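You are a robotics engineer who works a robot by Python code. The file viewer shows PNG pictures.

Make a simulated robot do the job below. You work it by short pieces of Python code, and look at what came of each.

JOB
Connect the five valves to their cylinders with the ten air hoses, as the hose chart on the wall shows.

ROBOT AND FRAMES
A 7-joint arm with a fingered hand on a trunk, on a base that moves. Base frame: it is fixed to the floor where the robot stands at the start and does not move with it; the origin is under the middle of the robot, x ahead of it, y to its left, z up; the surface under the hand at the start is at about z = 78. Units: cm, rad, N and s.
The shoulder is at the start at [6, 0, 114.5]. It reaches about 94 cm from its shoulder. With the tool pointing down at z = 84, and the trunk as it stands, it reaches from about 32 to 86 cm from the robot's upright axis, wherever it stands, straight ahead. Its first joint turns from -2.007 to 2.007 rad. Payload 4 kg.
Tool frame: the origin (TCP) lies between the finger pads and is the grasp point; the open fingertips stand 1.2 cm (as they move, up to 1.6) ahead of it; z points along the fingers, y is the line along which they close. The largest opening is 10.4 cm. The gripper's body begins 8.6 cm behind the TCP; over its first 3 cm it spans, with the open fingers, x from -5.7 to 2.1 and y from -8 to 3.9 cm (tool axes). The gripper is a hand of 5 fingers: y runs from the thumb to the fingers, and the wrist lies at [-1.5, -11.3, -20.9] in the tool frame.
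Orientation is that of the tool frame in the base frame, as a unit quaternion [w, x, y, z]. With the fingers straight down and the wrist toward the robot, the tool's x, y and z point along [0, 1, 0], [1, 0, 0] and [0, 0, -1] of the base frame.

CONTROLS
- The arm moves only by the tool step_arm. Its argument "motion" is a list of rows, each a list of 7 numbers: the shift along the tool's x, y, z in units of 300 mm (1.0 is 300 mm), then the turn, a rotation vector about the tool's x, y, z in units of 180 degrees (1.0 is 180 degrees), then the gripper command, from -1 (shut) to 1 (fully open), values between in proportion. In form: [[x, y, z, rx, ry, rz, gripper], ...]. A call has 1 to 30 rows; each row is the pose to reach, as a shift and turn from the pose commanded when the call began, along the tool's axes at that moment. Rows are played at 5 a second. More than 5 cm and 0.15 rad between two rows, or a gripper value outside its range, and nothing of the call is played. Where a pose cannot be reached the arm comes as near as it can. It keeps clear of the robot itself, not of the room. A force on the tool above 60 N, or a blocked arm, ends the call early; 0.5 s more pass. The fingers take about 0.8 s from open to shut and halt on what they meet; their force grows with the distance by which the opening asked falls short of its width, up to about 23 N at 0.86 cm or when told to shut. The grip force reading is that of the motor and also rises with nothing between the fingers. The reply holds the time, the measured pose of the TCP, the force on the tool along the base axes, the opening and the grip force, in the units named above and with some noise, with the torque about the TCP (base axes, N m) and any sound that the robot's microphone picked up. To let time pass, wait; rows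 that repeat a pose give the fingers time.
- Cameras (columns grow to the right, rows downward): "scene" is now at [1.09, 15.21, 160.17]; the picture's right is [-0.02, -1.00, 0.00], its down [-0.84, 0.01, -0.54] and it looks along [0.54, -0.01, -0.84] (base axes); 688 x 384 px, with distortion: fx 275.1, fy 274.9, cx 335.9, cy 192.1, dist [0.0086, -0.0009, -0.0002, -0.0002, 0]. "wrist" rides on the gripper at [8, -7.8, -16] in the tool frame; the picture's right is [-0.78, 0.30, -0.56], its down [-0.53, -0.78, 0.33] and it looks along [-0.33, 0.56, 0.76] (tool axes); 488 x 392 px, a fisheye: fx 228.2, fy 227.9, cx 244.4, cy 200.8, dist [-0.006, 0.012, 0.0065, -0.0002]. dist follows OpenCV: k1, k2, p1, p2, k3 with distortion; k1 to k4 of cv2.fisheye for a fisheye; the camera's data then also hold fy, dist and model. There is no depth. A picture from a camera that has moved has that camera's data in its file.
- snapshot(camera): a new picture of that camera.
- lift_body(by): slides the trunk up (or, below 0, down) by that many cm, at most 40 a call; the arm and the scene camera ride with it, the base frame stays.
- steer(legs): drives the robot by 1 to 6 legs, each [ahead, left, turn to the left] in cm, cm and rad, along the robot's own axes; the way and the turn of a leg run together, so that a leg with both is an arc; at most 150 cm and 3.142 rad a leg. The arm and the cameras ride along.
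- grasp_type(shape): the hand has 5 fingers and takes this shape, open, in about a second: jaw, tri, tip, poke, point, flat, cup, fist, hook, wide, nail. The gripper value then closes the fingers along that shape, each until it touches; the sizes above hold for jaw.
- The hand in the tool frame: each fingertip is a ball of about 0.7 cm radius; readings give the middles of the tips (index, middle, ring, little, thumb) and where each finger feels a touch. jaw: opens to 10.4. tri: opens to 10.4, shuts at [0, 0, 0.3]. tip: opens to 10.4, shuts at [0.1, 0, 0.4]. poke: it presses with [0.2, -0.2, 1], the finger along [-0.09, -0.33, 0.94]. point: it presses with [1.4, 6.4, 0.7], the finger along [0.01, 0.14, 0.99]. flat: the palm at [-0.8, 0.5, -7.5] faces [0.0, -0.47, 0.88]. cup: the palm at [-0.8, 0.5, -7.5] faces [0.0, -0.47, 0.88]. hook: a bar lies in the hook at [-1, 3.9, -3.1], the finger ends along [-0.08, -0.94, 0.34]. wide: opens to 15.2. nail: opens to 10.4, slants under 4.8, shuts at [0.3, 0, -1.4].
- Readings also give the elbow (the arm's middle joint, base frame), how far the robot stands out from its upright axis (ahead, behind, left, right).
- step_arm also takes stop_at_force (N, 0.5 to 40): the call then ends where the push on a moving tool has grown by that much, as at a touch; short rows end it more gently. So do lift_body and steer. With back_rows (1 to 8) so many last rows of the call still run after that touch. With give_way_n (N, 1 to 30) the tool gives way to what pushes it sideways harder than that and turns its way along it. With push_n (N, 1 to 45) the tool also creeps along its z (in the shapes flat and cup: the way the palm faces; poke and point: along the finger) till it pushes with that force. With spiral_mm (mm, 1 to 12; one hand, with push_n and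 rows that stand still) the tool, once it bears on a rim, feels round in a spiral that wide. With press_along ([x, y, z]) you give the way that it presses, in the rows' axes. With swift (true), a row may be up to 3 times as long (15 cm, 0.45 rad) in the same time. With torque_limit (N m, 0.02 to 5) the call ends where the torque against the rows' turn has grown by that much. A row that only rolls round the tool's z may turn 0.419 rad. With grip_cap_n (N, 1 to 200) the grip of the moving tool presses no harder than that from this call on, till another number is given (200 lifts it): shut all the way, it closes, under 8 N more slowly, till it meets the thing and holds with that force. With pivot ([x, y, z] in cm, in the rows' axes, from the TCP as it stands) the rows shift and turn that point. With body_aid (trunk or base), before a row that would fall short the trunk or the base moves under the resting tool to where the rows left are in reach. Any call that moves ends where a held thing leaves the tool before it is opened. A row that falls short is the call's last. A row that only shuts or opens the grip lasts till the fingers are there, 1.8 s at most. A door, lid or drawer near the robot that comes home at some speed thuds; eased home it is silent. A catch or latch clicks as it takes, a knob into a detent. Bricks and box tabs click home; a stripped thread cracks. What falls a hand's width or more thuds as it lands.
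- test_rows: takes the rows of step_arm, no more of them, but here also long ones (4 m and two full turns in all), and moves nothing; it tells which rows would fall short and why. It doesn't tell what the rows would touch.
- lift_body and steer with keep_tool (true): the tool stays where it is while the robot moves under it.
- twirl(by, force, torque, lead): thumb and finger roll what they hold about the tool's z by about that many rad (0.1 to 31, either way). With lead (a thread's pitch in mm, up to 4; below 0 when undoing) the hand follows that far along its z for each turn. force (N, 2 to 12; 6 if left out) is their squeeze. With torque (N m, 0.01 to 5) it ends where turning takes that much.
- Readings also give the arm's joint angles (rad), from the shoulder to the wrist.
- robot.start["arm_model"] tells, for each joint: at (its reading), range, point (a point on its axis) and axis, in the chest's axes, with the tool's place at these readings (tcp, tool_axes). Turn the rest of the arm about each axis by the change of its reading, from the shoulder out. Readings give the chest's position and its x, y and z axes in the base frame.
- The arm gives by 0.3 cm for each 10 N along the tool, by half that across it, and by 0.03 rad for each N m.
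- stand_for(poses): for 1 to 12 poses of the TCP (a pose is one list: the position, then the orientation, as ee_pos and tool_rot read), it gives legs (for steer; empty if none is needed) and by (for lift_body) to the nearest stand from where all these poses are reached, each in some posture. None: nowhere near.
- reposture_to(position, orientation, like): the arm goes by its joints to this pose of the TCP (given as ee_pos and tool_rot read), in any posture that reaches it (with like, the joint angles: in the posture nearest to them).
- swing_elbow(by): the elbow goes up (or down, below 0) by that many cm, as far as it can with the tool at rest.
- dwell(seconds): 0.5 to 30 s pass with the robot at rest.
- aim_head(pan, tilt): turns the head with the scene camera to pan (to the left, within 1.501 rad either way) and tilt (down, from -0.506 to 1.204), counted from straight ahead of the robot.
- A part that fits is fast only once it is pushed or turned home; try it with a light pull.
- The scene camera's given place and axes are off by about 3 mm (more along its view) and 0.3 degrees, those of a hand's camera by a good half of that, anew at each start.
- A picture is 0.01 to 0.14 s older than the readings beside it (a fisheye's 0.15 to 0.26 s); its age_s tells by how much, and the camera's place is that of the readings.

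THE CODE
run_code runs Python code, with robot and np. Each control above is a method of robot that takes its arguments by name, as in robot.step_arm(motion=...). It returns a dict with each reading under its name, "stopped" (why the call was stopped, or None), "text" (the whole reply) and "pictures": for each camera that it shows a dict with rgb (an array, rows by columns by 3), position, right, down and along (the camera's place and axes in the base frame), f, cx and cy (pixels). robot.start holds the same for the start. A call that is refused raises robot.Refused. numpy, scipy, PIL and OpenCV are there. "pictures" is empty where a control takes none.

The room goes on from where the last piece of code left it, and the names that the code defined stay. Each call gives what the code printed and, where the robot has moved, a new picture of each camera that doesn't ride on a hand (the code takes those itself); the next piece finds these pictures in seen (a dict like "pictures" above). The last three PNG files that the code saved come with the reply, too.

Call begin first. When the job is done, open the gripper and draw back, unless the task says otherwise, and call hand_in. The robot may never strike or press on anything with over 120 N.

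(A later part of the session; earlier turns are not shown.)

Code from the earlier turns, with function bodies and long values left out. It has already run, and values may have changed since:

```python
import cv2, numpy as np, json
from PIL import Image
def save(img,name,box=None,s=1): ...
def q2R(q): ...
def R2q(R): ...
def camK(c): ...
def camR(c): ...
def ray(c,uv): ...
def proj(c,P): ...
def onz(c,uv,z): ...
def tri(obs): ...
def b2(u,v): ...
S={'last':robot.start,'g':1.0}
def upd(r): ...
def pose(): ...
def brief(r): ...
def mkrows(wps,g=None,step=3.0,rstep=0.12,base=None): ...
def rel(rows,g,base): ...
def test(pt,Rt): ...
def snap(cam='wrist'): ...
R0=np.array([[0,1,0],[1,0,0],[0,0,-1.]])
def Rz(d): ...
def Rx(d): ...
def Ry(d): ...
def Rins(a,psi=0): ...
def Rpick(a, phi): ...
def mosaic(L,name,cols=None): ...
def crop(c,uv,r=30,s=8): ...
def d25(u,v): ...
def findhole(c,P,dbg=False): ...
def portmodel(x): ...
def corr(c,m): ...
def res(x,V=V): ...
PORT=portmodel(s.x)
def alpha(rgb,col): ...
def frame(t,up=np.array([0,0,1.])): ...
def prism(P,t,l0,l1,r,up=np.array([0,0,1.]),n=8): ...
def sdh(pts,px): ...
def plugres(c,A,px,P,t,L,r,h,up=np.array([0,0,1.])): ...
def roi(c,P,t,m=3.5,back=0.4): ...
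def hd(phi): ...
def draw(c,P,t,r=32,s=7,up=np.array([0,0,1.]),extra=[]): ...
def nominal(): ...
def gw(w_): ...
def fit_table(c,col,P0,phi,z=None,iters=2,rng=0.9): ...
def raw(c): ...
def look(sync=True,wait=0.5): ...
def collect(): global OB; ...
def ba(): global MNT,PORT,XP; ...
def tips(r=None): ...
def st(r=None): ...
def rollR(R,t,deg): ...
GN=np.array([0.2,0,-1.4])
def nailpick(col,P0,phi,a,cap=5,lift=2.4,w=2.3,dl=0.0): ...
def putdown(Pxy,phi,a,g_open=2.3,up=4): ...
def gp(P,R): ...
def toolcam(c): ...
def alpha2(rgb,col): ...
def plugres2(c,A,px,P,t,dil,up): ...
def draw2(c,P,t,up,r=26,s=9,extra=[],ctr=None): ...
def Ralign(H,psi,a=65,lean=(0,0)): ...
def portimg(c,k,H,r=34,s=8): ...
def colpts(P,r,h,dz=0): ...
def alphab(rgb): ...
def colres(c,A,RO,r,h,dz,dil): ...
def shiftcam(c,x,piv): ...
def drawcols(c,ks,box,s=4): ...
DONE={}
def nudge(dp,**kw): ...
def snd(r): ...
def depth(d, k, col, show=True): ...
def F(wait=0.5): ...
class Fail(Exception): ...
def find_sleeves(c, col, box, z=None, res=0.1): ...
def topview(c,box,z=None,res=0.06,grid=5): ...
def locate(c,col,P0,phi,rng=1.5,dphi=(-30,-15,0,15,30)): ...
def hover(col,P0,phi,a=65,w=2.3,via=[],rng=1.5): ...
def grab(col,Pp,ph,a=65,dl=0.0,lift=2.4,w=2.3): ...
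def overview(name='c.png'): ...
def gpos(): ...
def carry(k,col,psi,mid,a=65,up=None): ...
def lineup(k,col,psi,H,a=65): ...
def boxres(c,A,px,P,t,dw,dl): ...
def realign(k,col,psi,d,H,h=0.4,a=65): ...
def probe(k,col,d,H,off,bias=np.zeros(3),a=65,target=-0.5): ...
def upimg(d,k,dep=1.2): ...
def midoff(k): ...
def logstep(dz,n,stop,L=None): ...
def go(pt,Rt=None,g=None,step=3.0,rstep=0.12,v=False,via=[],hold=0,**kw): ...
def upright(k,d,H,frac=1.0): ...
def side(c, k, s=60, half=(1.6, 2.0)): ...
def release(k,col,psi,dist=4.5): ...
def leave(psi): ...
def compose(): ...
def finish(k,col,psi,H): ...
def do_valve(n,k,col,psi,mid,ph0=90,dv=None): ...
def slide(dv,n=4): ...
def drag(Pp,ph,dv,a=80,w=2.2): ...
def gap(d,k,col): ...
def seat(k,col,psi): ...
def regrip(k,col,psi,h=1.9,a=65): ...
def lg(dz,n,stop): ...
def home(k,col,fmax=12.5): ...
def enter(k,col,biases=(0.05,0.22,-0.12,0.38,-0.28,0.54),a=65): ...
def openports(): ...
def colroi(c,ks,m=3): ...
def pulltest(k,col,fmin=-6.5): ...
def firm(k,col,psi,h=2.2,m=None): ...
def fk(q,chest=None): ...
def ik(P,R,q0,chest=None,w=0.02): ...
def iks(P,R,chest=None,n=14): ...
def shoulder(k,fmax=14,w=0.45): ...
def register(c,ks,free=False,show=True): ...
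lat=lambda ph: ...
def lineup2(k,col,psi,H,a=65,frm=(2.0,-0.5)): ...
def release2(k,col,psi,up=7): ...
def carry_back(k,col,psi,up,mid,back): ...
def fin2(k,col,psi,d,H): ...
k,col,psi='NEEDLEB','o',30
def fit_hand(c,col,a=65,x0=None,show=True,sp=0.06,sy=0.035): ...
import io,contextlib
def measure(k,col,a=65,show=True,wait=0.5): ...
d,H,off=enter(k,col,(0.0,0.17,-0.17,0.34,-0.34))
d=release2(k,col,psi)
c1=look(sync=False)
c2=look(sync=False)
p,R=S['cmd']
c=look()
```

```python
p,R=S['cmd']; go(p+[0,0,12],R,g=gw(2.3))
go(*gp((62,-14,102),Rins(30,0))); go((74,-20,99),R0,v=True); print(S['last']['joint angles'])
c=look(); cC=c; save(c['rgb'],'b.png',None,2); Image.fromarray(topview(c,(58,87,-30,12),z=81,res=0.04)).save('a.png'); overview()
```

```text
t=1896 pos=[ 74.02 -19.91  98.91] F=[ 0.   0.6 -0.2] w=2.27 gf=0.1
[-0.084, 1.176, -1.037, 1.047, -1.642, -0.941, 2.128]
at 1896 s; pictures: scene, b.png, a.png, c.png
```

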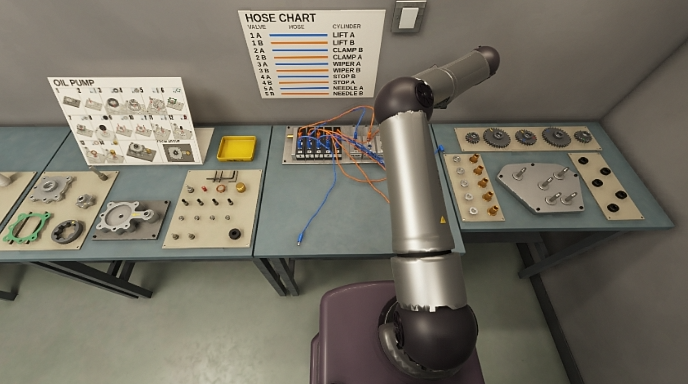

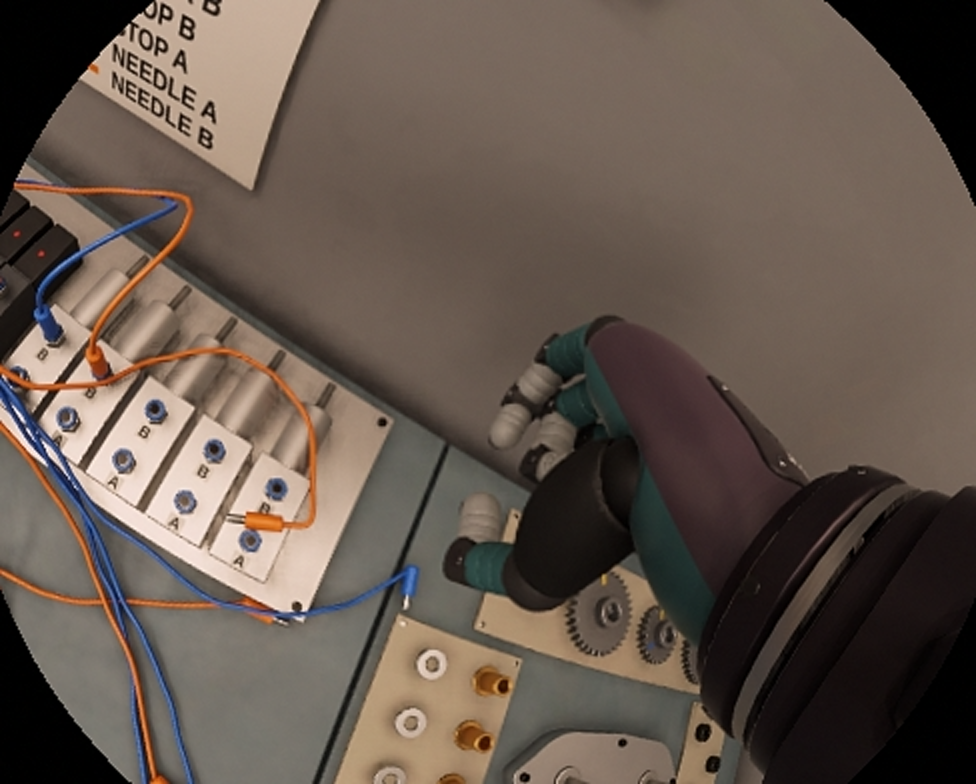

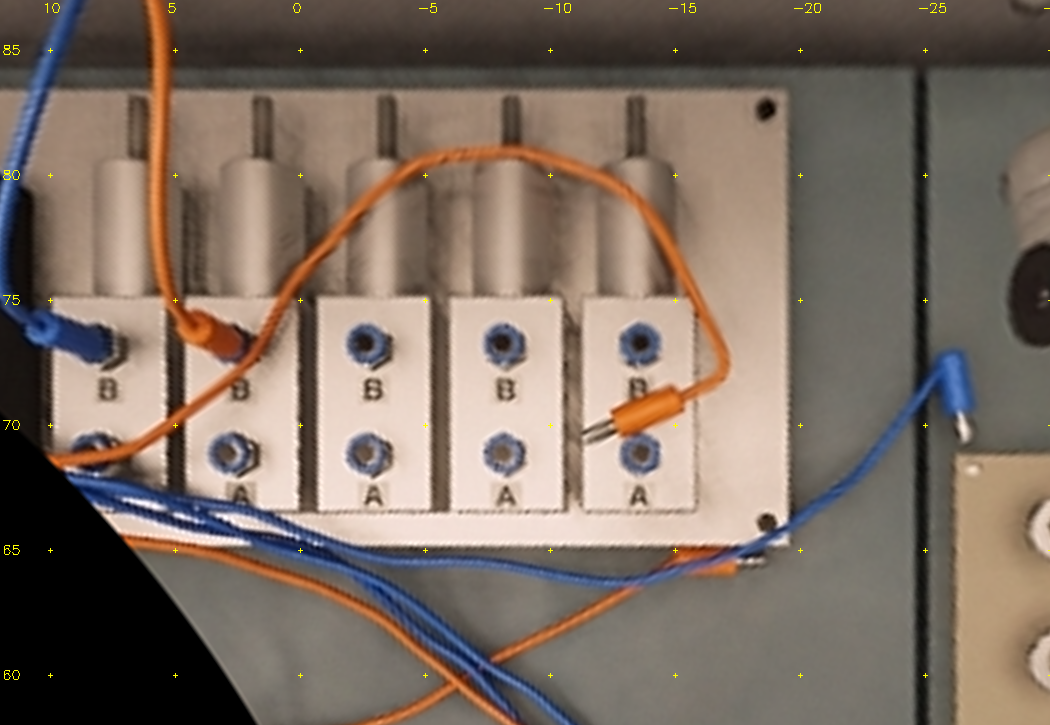

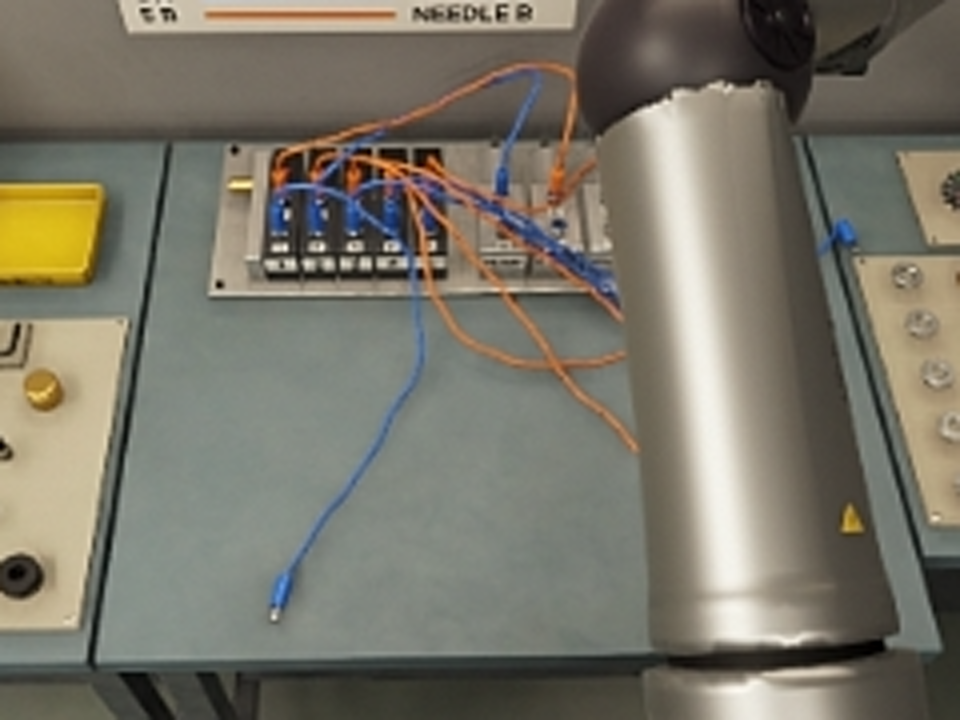

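```python
go(*gp((72,-22,92),Rins(40,-30)),v=True); print(S['last']['joint angles'])
c=look(); cD=register(c,openports()); cCr=register(cC,openports())
P0=np.array([71,-15,83.6])
mosaic([crop(cCr,proj(cCr,P0)[0],40,8),crop(cD,proj(cD,P0)[0],40,8)],'a.png'); print(proj(cCr,P0),proj(cD,P0)); save(c['rgb'],'b.png',None,1.5)
```

```text
t=1899 pos=[ 73.   -22.43  91.08] F=[-0.3  0.4 -1.4] w=2.27 gf=0.1
[0.042, 1.234, -0.815, 1.237, -1.154, -1.061, 0.314]
reg [-0.01  0.04 -0.04] [-1.1  0.6  2.3] [-0.59  0.69  0.34  0.  ] 6 e 0.144
no collars
[[142.13 260.23]] [[172.56 149.49]]
at 1899 s; pictures: scene, a.png, b.png
```

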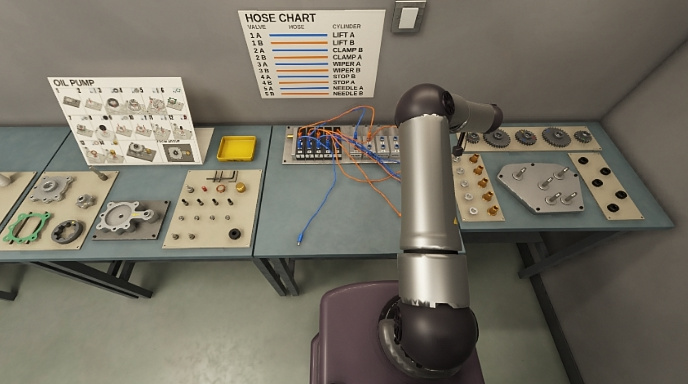

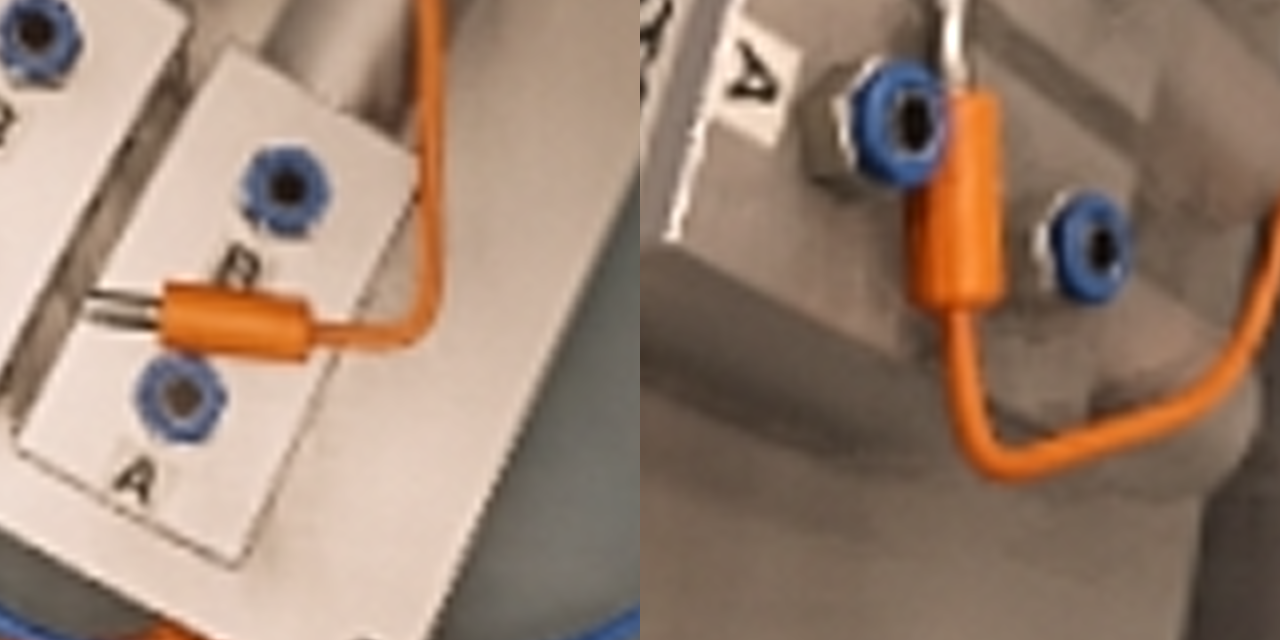

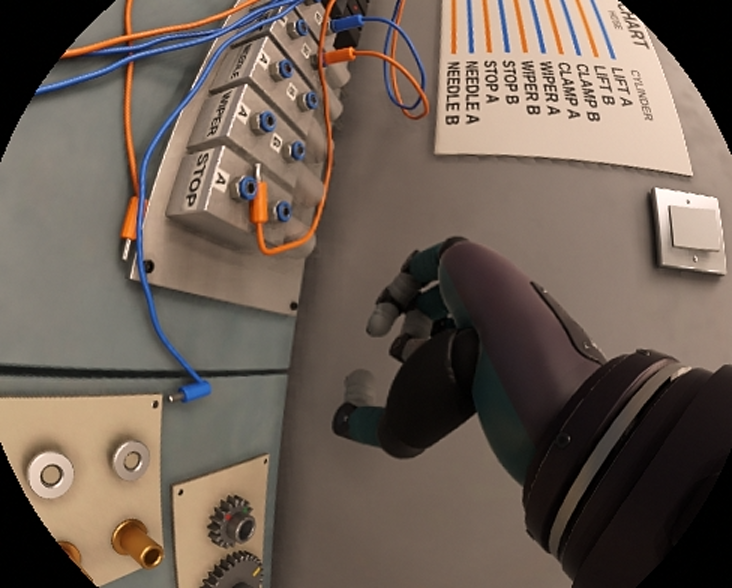

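```python
import inspect
S['out']=0.2
print(S)
print(st())
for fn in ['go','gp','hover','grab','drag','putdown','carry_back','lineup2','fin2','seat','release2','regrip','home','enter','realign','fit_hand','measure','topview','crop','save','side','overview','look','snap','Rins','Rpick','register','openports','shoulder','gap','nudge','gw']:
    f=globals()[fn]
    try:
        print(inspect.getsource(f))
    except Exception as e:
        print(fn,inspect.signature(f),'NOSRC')
```

```text
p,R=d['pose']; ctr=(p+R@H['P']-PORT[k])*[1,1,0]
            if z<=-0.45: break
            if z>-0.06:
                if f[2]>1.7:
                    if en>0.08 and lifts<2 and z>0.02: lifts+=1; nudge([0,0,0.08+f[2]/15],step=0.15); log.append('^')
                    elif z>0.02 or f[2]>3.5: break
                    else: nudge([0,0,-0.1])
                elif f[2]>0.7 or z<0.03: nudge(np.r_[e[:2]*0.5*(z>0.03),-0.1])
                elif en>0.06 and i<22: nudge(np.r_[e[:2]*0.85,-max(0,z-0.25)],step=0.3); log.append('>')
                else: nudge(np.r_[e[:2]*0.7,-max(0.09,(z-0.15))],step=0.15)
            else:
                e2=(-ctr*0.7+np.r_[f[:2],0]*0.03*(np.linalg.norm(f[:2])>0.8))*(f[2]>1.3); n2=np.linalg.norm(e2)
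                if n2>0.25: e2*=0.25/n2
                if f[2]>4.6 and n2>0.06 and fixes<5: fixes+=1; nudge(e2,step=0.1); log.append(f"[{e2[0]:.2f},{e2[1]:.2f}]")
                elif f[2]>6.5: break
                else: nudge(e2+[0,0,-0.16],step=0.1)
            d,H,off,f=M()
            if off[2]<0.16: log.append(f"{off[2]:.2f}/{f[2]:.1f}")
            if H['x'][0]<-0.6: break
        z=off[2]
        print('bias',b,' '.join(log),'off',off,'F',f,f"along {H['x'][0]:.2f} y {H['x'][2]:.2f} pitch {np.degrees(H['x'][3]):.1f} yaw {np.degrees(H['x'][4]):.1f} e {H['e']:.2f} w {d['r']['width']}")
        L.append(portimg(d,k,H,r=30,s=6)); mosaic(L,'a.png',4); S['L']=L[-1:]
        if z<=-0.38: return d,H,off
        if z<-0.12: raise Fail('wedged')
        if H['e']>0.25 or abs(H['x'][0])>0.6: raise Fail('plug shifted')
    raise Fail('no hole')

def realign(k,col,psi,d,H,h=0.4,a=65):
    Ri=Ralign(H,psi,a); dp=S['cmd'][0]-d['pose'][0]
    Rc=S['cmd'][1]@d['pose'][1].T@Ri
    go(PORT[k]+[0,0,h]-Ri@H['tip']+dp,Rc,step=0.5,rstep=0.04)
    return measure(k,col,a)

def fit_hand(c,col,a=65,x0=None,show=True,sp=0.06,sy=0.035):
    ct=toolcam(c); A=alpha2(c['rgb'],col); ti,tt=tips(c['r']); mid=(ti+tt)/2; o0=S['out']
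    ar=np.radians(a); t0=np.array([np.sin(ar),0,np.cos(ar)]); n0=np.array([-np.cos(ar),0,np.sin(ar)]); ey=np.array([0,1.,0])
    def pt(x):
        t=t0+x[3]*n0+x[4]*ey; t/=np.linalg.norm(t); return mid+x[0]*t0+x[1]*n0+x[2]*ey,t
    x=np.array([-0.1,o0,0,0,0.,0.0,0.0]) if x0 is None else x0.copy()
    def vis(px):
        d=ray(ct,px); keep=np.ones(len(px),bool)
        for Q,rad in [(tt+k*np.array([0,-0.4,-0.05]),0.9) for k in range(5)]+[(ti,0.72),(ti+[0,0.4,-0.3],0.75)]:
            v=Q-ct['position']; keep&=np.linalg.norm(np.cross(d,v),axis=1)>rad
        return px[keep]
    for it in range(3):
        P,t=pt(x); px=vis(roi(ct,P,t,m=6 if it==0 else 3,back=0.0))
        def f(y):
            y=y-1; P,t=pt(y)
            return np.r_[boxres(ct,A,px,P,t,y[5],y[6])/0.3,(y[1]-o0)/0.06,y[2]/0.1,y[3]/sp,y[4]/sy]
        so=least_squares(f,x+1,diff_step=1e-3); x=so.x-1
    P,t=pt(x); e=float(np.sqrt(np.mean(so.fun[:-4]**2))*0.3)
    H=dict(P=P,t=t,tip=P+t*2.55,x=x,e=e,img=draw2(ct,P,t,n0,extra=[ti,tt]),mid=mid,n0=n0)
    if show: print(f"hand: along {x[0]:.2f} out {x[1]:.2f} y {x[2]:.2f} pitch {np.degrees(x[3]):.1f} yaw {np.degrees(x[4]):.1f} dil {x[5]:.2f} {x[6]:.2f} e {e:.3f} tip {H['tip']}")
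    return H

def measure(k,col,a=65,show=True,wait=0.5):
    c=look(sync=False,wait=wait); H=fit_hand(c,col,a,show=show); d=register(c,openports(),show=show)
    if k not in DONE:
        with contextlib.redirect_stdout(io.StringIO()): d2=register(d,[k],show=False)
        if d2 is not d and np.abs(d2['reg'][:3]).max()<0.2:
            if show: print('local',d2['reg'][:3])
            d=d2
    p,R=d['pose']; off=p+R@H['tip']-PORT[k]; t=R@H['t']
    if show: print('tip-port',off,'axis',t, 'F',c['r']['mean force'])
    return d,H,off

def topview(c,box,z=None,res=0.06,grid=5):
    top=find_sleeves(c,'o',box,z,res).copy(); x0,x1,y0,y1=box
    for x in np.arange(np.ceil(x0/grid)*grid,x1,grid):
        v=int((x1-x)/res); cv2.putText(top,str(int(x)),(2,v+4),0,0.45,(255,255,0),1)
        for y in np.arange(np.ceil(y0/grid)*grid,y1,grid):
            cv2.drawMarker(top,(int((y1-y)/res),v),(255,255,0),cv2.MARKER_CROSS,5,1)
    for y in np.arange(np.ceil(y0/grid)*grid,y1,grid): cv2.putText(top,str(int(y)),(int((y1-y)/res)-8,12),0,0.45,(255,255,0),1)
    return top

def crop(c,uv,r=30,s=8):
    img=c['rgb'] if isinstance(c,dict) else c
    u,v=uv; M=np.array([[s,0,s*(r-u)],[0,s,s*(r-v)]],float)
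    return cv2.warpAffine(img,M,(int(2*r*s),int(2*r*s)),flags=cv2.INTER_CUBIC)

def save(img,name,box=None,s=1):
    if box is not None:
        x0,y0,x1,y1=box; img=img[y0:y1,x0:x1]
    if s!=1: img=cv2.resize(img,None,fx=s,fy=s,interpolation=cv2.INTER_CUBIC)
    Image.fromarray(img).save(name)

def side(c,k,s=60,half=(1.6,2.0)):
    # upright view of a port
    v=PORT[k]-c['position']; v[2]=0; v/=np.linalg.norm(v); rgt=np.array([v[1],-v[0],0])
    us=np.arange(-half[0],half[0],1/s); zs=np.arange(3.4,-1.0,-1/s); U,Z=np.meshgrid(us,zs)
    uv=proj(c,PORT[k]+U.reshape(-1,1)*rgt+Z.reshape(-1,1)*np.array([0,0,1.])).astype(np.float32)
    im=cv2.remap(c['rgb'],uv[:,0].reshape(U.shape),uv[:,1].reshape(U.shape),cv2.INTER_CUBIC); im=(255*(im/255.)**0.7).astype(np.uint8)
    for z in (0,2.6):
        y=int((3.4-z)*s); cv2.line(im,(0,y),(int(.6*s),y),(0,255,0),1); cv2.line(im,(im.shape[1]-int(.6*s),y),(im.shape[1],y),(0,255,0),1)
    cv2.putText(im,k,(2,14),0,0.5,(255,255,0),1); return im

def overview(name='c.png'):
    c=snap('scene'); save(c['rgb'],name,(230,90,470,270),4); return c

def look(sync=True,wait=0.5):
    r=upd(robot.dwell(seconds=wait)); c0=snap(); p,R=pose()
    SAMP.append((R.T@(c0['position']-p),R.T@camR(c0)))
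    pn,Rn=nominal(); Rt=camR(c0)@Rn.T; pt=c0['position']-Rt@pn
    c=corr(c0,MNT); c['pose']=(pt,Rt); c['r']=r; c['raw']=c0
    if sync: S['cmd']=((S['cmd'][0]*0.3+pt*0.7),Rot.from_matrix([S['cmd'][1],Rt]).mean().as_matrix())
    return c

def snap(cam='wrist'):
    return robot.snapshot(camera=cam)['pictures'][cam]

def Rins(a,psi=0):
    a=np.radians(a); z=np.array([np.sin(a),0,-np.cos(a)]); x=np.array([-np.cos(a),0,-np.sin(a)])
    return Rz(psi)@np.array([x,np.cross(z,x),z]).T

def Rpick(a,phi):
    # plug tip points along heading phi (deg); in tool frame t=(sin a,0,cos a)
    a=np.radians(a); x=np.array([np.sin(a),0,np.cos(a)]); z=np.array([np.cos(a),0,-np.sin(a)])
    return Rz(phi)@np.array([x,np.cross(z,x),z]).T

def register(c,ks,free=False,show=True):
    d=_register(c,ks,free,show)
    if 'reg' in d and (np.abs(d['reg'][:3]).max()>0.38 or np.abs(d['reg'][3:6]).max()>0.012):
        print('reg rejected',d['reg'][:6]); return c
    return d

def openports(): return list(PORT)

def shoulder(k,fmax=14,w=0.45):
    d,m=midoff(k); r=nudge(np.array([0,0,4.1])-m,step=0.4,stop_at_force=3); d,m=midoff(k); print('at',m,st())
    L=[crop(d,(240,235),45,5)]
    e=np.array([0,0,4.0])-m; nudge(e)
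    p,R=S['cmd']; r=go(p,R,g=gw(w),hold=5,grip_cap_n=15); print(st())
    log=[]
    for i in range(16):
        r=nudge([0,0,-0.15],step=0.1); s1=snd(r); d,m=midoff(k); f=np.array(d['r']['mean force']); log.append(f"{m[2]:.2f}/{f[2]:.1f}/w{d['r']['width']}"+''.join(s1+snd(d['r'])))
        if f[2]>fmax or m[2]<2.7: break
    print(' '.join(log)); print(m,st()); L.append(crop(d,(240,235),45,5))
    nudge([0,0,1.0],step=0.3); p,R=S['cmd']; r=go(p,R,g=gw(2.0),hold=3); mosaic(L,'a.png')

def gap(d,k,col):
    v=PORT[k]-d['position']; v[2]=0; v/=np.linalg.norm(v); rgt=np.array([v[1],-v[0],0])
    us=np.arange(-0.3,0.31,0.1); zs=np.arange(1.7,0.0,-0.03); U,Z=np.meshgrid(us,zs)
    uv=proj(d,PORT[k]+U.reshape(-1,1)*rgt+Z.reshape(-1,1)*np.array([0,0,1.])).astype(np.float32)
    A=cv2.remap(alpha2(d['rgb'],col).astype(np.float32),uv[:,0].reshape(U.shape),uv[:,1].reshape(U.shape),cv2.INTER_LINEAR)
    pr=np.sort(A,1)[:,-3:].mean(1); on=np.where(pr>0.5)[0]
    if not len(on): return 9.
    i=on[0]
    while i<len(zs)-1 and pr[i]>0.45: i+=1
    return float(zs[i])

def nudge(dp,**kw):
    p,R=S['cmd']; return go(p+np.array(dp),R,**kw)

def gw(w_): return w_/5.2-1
at 1899 s; pictures: none, as the robot has not moved
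```

```python
print(S.keys(),S['out'],DONE); print(st())
c=overview('c.png'); cw=look(); save(cw['rgb'],'b.png',s=2)
save(topview(c,(28,88,-36,40),z=79,res=0.07),'a.png')
```

```text
dict_keys(['last', 'g', 'cmd', 'img', 'c', 'L', 'cur', 'out']) 0.2 {'5B': 'o', '5A': 'b', '4B': 'o', '4A': 'b', '3B': 'o', '3A': 'b', '2B': 'o', '2A': 'b', '1B': 'o', '1A': 'b', 'CLAMPB': 'b', 'LIFTB': 'o'}
z idx 91.99 th 92.07 tips [ 0.27  1.88 -1.43] [ 0.21 -1.92 -1.49] touch None w 2.27 gf 0.1 F [0.28, 0.12, 0.26]
at 1900 s; pictures: scene, c.png, b.png, a.png
```

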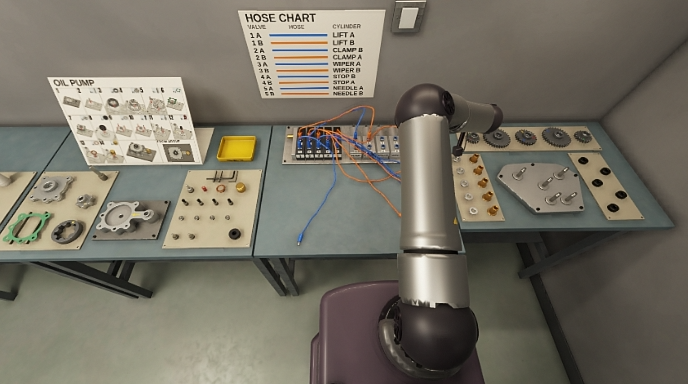

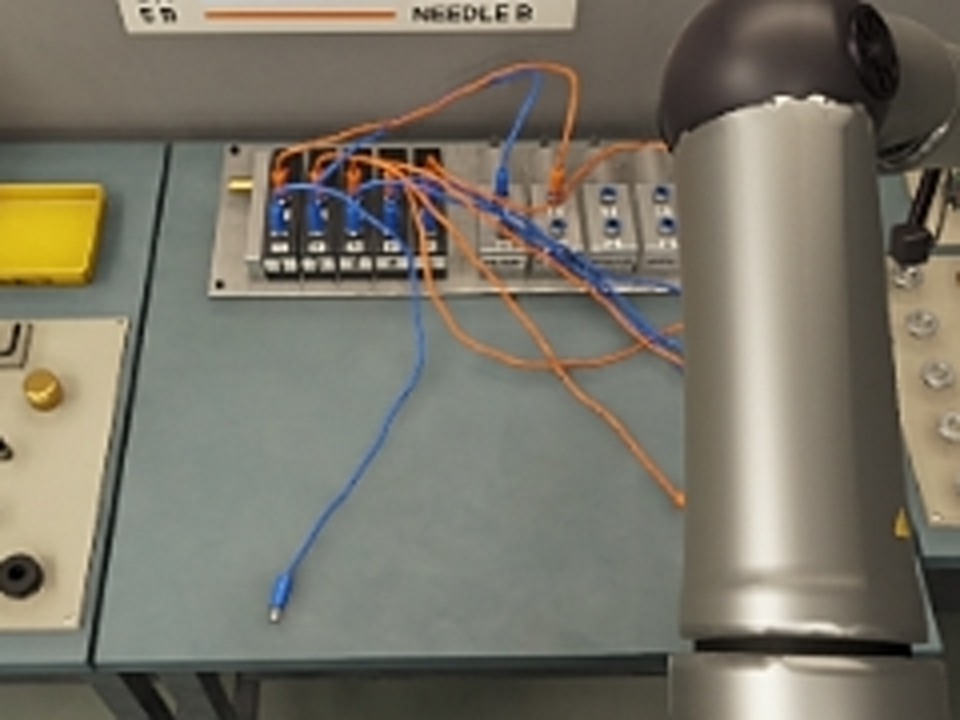

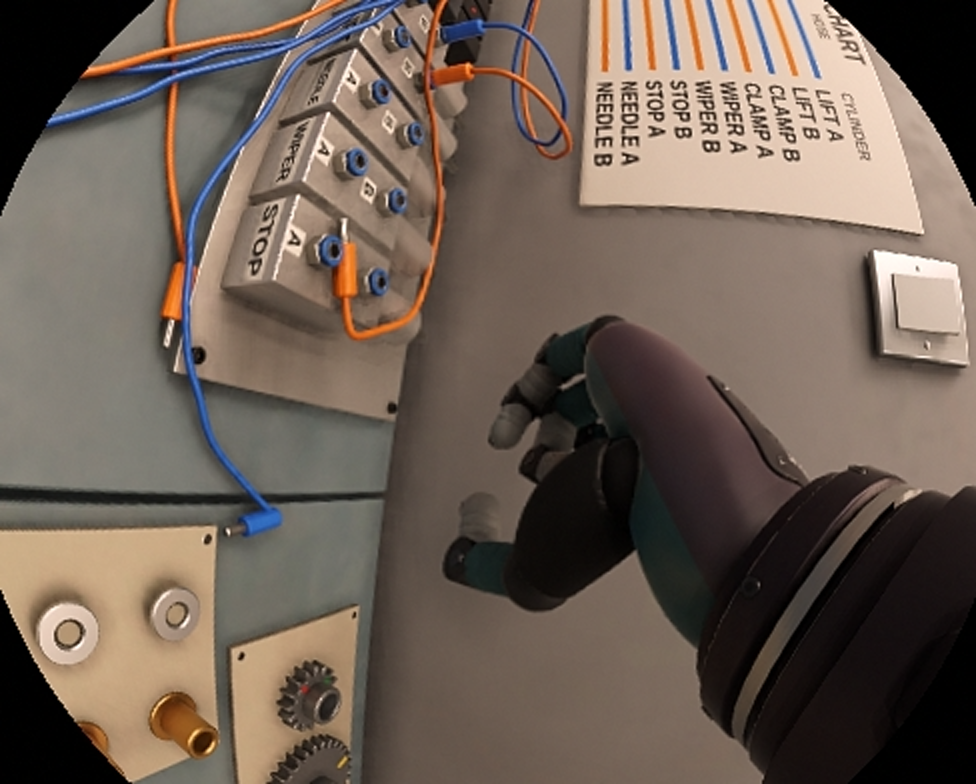

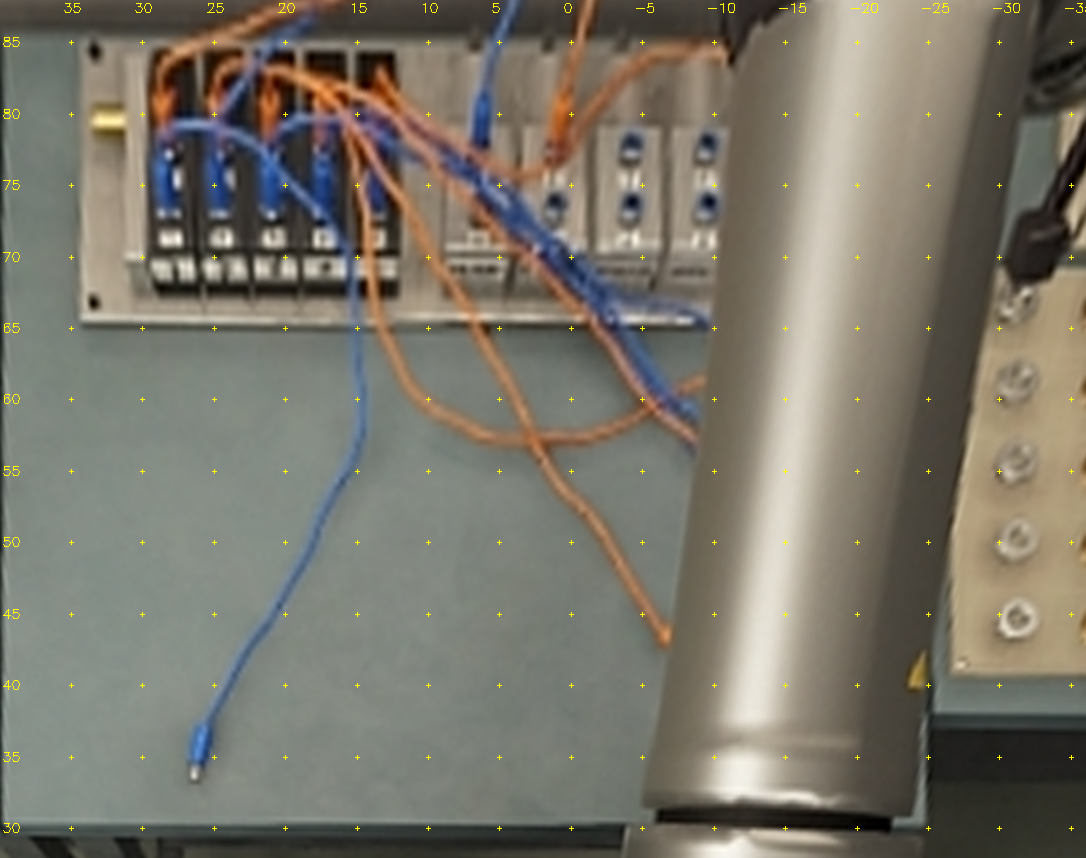

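```python
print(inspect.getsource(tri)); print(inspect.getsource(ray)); print(GN)
def uncrop(ctr,px,r=40,s=8): return np.array(ctr)+np.array(px)/s-r
a1=(142.13,260.23); a2=(172.56,149.49)
for n,p1,p2 in [('root',(310,335),(315,305)),('bend',(420,330),(360,465))]:
    print(n,tri([cCr,cD],[uncrop(a1,p1),uncrop(a2,p2)]) if True else None)
mosaic([crop(cCr,a1,40,8),crop(cD,a2,40,8)],'a.png')
print(cCr['position'],cD['position'])
```

```text
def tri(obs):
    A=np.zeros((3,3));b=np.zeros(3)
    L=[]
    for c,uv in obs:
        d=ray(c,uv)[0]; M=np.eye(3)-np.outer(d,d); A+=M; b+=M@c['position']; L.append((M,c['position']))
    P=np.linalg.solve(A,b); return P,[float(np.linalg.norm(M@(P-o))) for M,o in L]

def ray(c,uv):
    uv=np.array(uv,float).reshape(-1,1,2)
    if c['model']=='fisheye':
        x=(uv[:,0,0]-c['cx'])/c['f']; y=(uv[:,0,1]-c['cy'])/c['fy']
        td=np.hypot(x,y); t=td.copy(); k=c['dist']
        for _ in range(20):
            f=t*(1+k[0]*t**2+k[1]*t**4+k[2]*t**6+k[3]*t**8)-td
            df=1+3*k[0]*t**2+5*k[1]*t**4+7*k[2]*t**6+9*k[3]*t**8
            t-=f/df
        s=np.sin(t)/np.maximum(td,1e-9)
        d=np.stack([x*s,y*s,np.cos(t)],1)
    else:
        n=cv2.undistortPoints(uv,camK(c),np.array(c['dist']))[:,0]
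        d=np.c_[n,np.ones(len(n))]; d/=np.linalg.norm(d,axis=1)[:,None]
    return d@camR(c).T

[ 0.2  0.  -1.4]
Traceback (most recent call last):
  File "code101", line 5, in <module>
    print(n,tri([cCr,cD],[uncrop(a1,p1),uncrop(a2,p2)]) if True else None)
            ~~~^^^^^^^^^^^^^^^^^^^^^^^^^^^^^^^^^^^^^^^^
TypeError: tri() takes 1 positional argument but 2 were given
at 1900 s; pictures: none, as the robot has not moved
```

```python
cE=register(cw,openports())
for n,p1,p2 in [('root',(310,335),(315,305)),('bend',(420,330),(360,465))]:
    P,e=tri([(cCr,uncrop(a1,p1)),(cD,uncrop(a2,p2))]); print(n,P,e,proj(cE,P[None]))
mosaic([crop(cCr,a1,40,8),crop(cD,a2,40,8)],'a.png')
print(cCr['position'],cD['position'],cE['position'])
```

```text
reg [-0.02  0.03 -0.04] [-0.9  0.7  2.7] [-0.6   0.69  0.34  0.  ] 6 e 0.145
root [ 70.66 -14.94  83.78] [0.005770569359861535, 0.005770569359869811] [[172.01 147.65]]
bend [ 71.64 -16.61  84.15] [0.067030701518733, 0.0670307015187381] [[177.46 166.93]]
[ 66.01 -11.88 115.14] [ 54.52 -21.27  98.29] [ 54.52 -21.28  98.29]
at 1900 s; pictures: a.png
```

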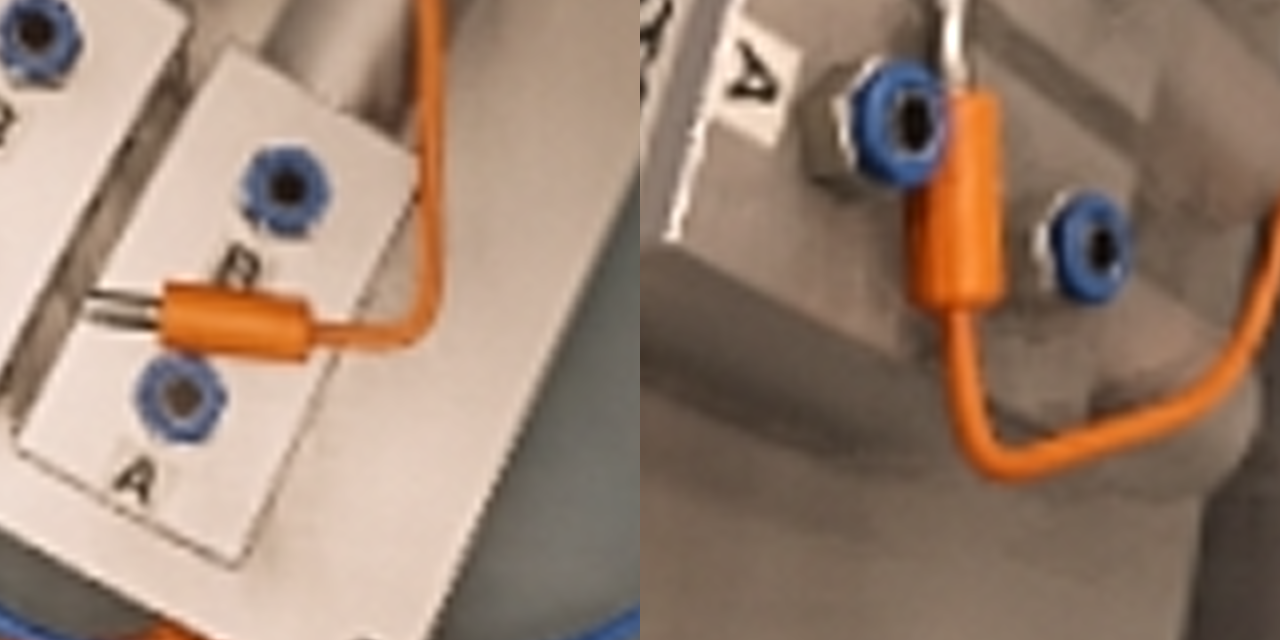

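```python
Q=np.array([71.1,-15.8,83.95]); Rq=Rpick(82,110)
print(test(*gp(Q,Rq)))
r=go(*gp(Q+[0,0,4],Rq),g=gw(1.2),via=[gp([70,-19,95],Rins(30,-30)),gp([70,-17,94],Rq)],step=1.5,rstep=0.08)
c=look(); d=register(c,openports()); print(st(), c['r']['joints'] if 'joints' in c['r'] else c['r'].keys())
im=d['rgb'].copy()
for P in [Q,[70.66,-14.94,83.78],[71.64,-16.61,84.15]]:
    uv=proj(d,np.array([P]))[0]; print(uv)
uv=proj(d,Q[None])[0]
save(d['rgb'],'b.png',s=2); save(crop(d,uv,50,7),'a.png')
```

```text
every row is in reach
fingertips at the last pose, as now bent (base frame): [[72.8, -15.2, 83.9], [71.2, -17.5, 87.0], [71.4, -19.2, 87.5], [71.8, -20.5, 88.1], [69.2, -16.6, 83.9]]
reg [-0.05 -0.09  0.11] [ 2.3  0.8 -2.8] [-0.48  0.69  0.34 -0.  ] 8 e 0.206
z idx 87.81 th 87.88 tips [ 0.28  1.29 -1.38] [ 0.34 -1.4  -1.44] touch None w 1.1 gf 0.1 F [-0.14, -0.04, -0.07] dict_keys(['stopped', 'text', 't', 'ee_pos', 'tool_rot', 'wrist_force', 'mean force', 'moment', 'width', 'gripper_force', 'shape', 'fingertips', 'joint angles', 'elbow', 'trunk travel left (down, up)', 'robot x, y, heading', 'stands out', 'chest position', 'chest axes', 'head pan, tilt', 'pictures'])
[227.53 245.33]
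[217.72 242.45]
[237.6  246.99]
at 1905 s; pictures: scene, b.png, a.png
```

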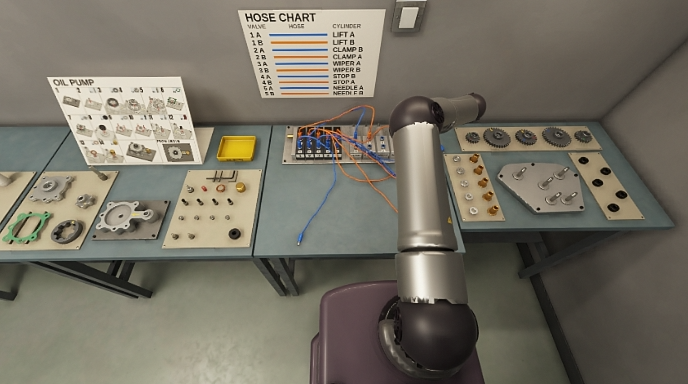

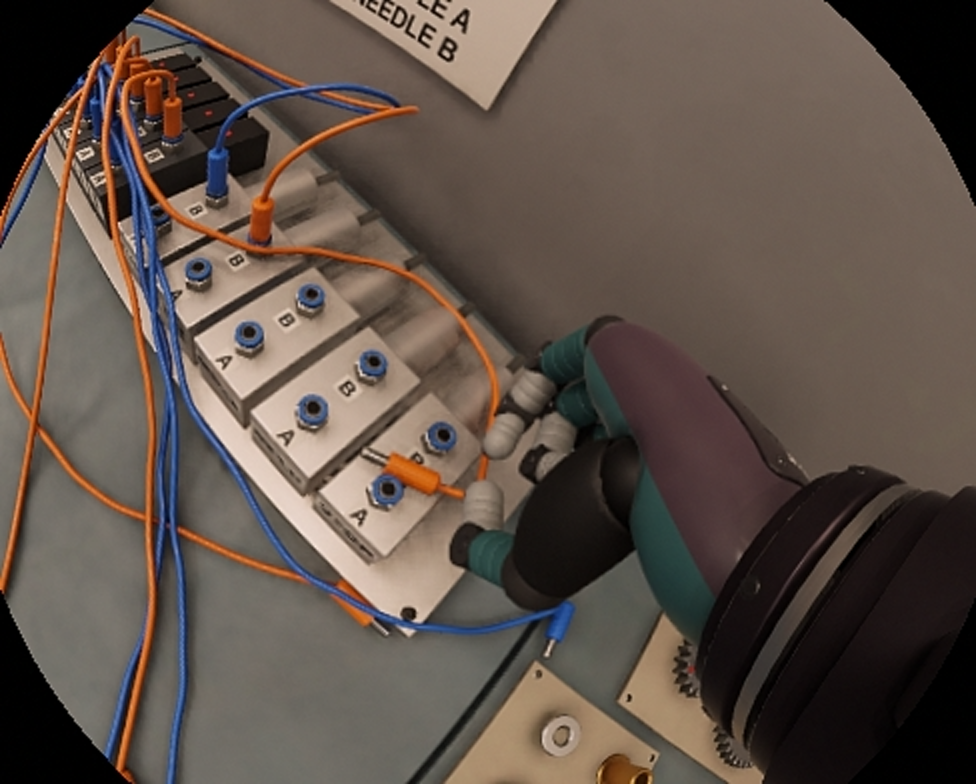

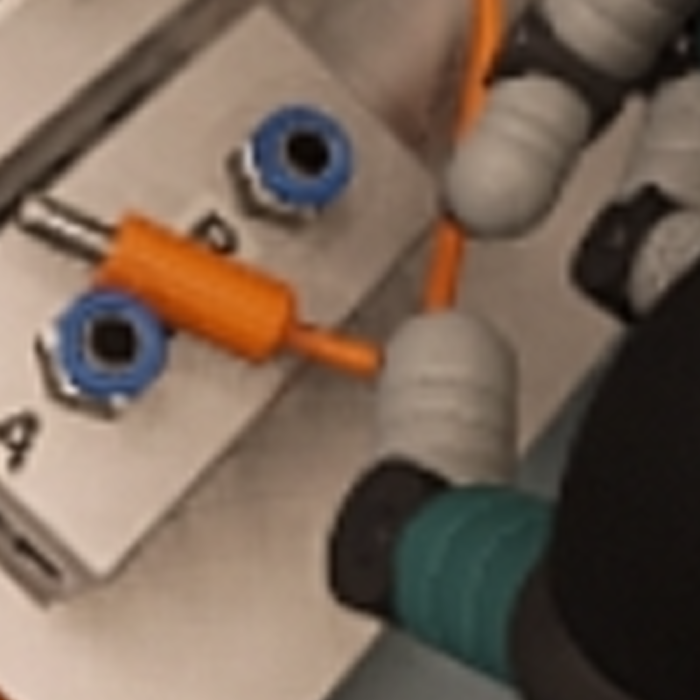

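```python
def midP():
    c=look(sync=False); d=register(c,openports(),show=False); p,R=d['pose']; ti,tt=tips(c['r']); return d,p+R@((ti+tt)/2)
d,m=midP(); print(m)
r=nudge(Q+[0,0,1.5]-m,step=0.6,stop_at_force=3); d,m=midP(); print(m); L=[crop(d,(240,235),45,6)]
r=nudge(Q+[0,0,-0.05]-m,step=0.3,stop_at_force=2.5); d,m=midP(); print(m,st()); L.append(crop(d,(240,235),45,6)); mosaic(L,'a.png')
```

```text
[ 70.98 -15.77  87.93]
[ 71.1  -15.79  85.39]
[ 71.13 -15.75  83.93] z idx 83.83 th 83.90 tips [ 0.28  1.29 -1.38] [ 0.34 -1.4  -1.44] touch None w 1.1 gf 0.0 F [0.04, -0.08, -0.16]
at 1910 s; pictures: scene, a.png
```

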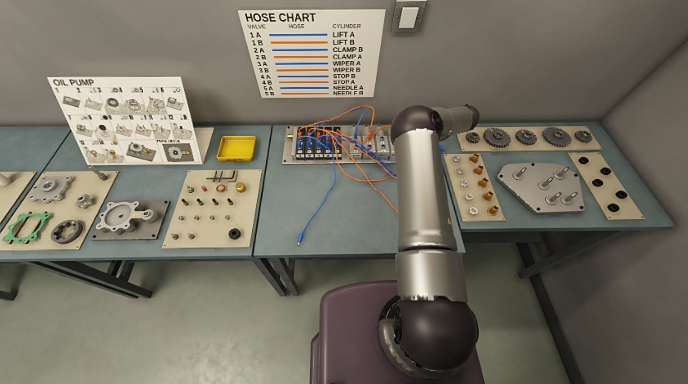

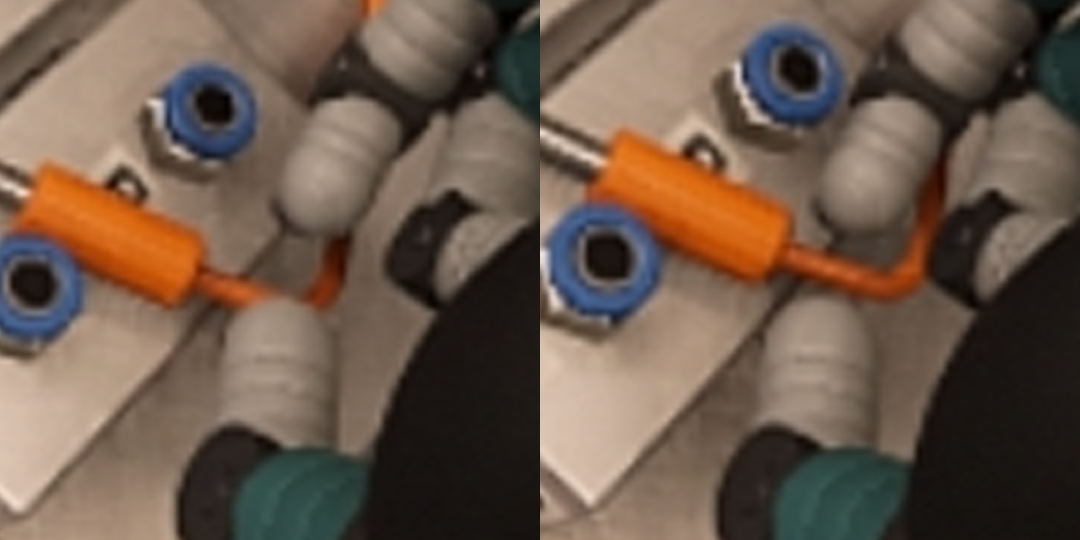

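```python
p,R=S['cmd']; r=go(p,R,g=-1,hold=6,grip_cap_n=5); print(st(),snd(r))
d,m=midP(); L=[crop(d,(240,235),45,6)]
r=nudge([0,0,2.5],step=0.5,stop_at_force=6); d,m=midP(); print(m,st()); L.append(crop(d,(240,235),45,6)); mosaic(L,'a.png'); save(d['rgb'],'b.png',s=2)
```

```text
z idx 83.81 th 83.93 tips [ 0.37  0.52 -1.33] [ 0.28 -0.93 -1.46] touch None w 0.03 gf 4.6 F [0.16, 0.17, 0.03] []
[ 71.04 -15.78  86.45] z idx 86.35 th 86.47 tips [ 0.37  0.52 -1.33] [ 0.28 -0.93 -1.46] touch None w 0.03 gf 4.9 F [0.01, 0.1, -0.03]
at 1914 s; pictures: scene, a.png, b.png
```

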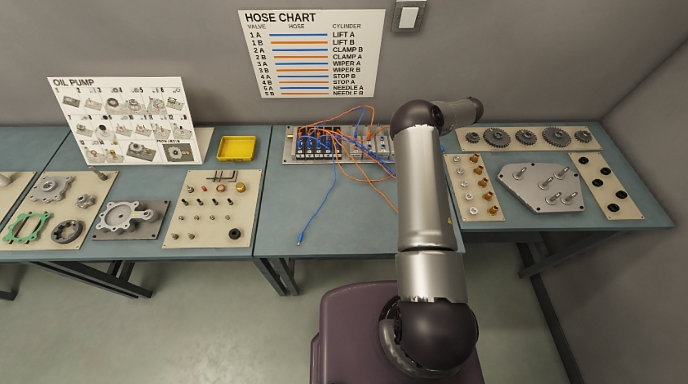

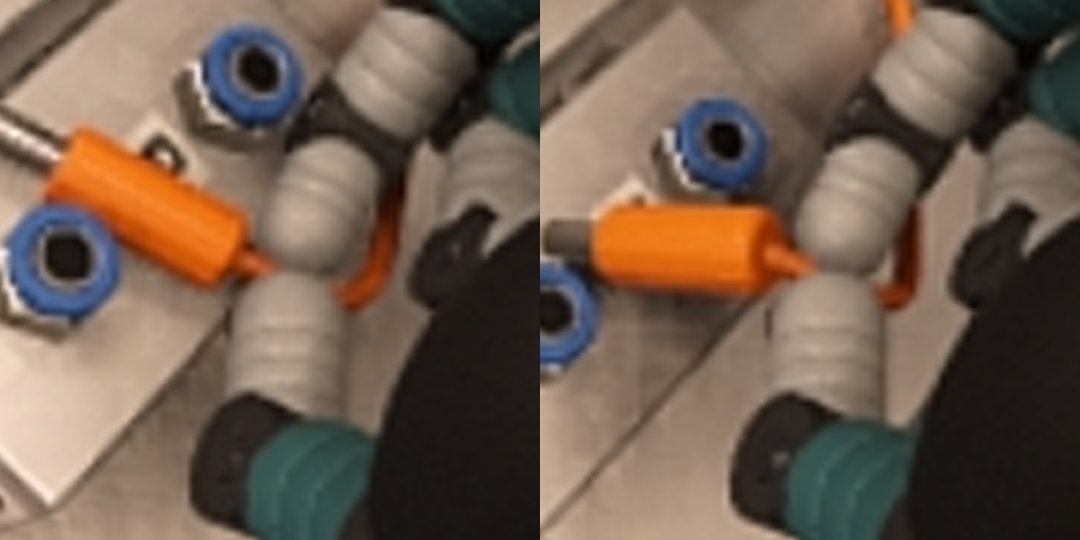

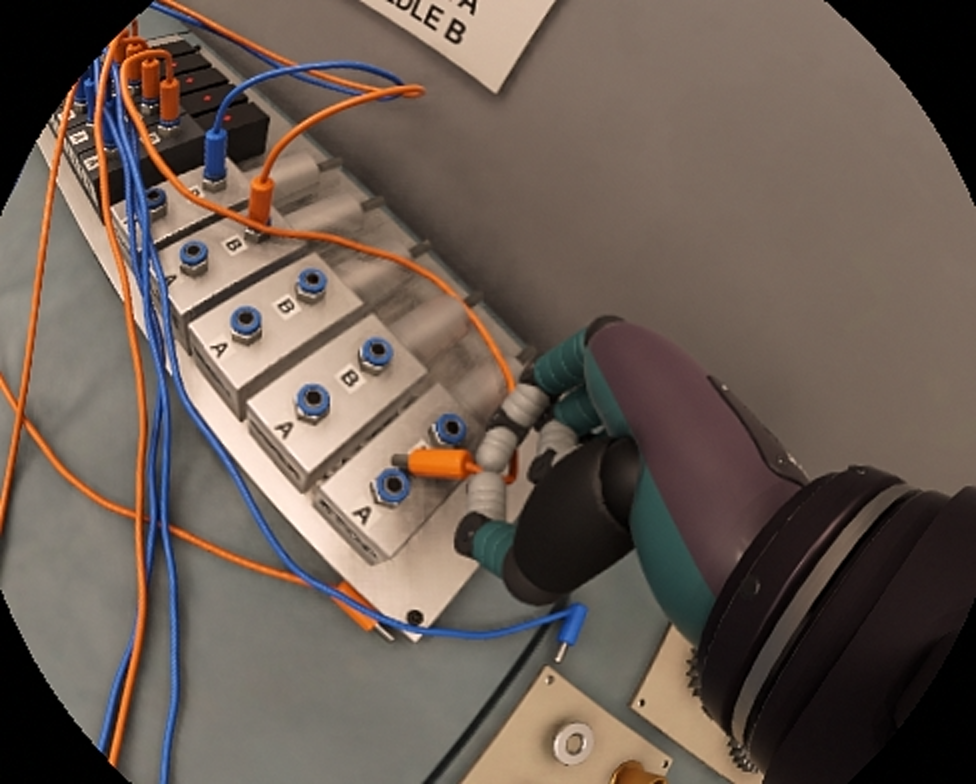

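```python
r=nudge([0,0,4],step=0.7,stop_at_force=6)
R2=Rpick(82,215)
print(test(*gp([58,-19,84],R2)))
r=go(*gp([64,-19,91],Rpick(82,150)),step=1.0,rstep=0.06); c=look(); L=[cv2.resize(c['rgb'],None,fx=1.3,fy=1.3)]; print(st(),c['r']['joint angles'])
r=go(*gp([58,-19,85],R2),step=1.0,rstep=0.06,via=[gp([59,-19,89],Rpick(82,200))]); c=look(); L.append(cv2.resize(c['rgb'],None,fx=1.3,fy=1.3)); print(st(),c['r']['joint angles'])
mosaic(L,'a.png')
```

```text
every row is in reach
fingertips at the last pose, as now bent (base frame): [[57.4, -18.9, 83.9], [59.3, -18.6, 87.8], [60.9, -17.8, 88.2], [62.0, -17.2, 88.7], [58.4, -20.1, 84.1]]
z idx 90.77 th 90.88 tips [ 0.37  0.52 -1.33] [ 0.28 -0.93 -1.46] touch None w 0.03 gf 3.2 F [0.24, -0.1, -0.24] [0.199, 1.349, -0.845, 0.833, -1.682, -1.576, 1.22]
z idx 85.02 th 85.13 tips [ 0.37  0.52 -1.33] [ 0.28 -0.93 -1.46] touch [None, None, None, None, [0.74, -0.49, -0.86]] w 0.03 gf 2.8 F [-0.21, 0.15, -0.34] [0.187, 1.569, -0.946, 0.506, -2.025, -1.937, 0.401]
at 1925 s; pictures: scene, a.png
```

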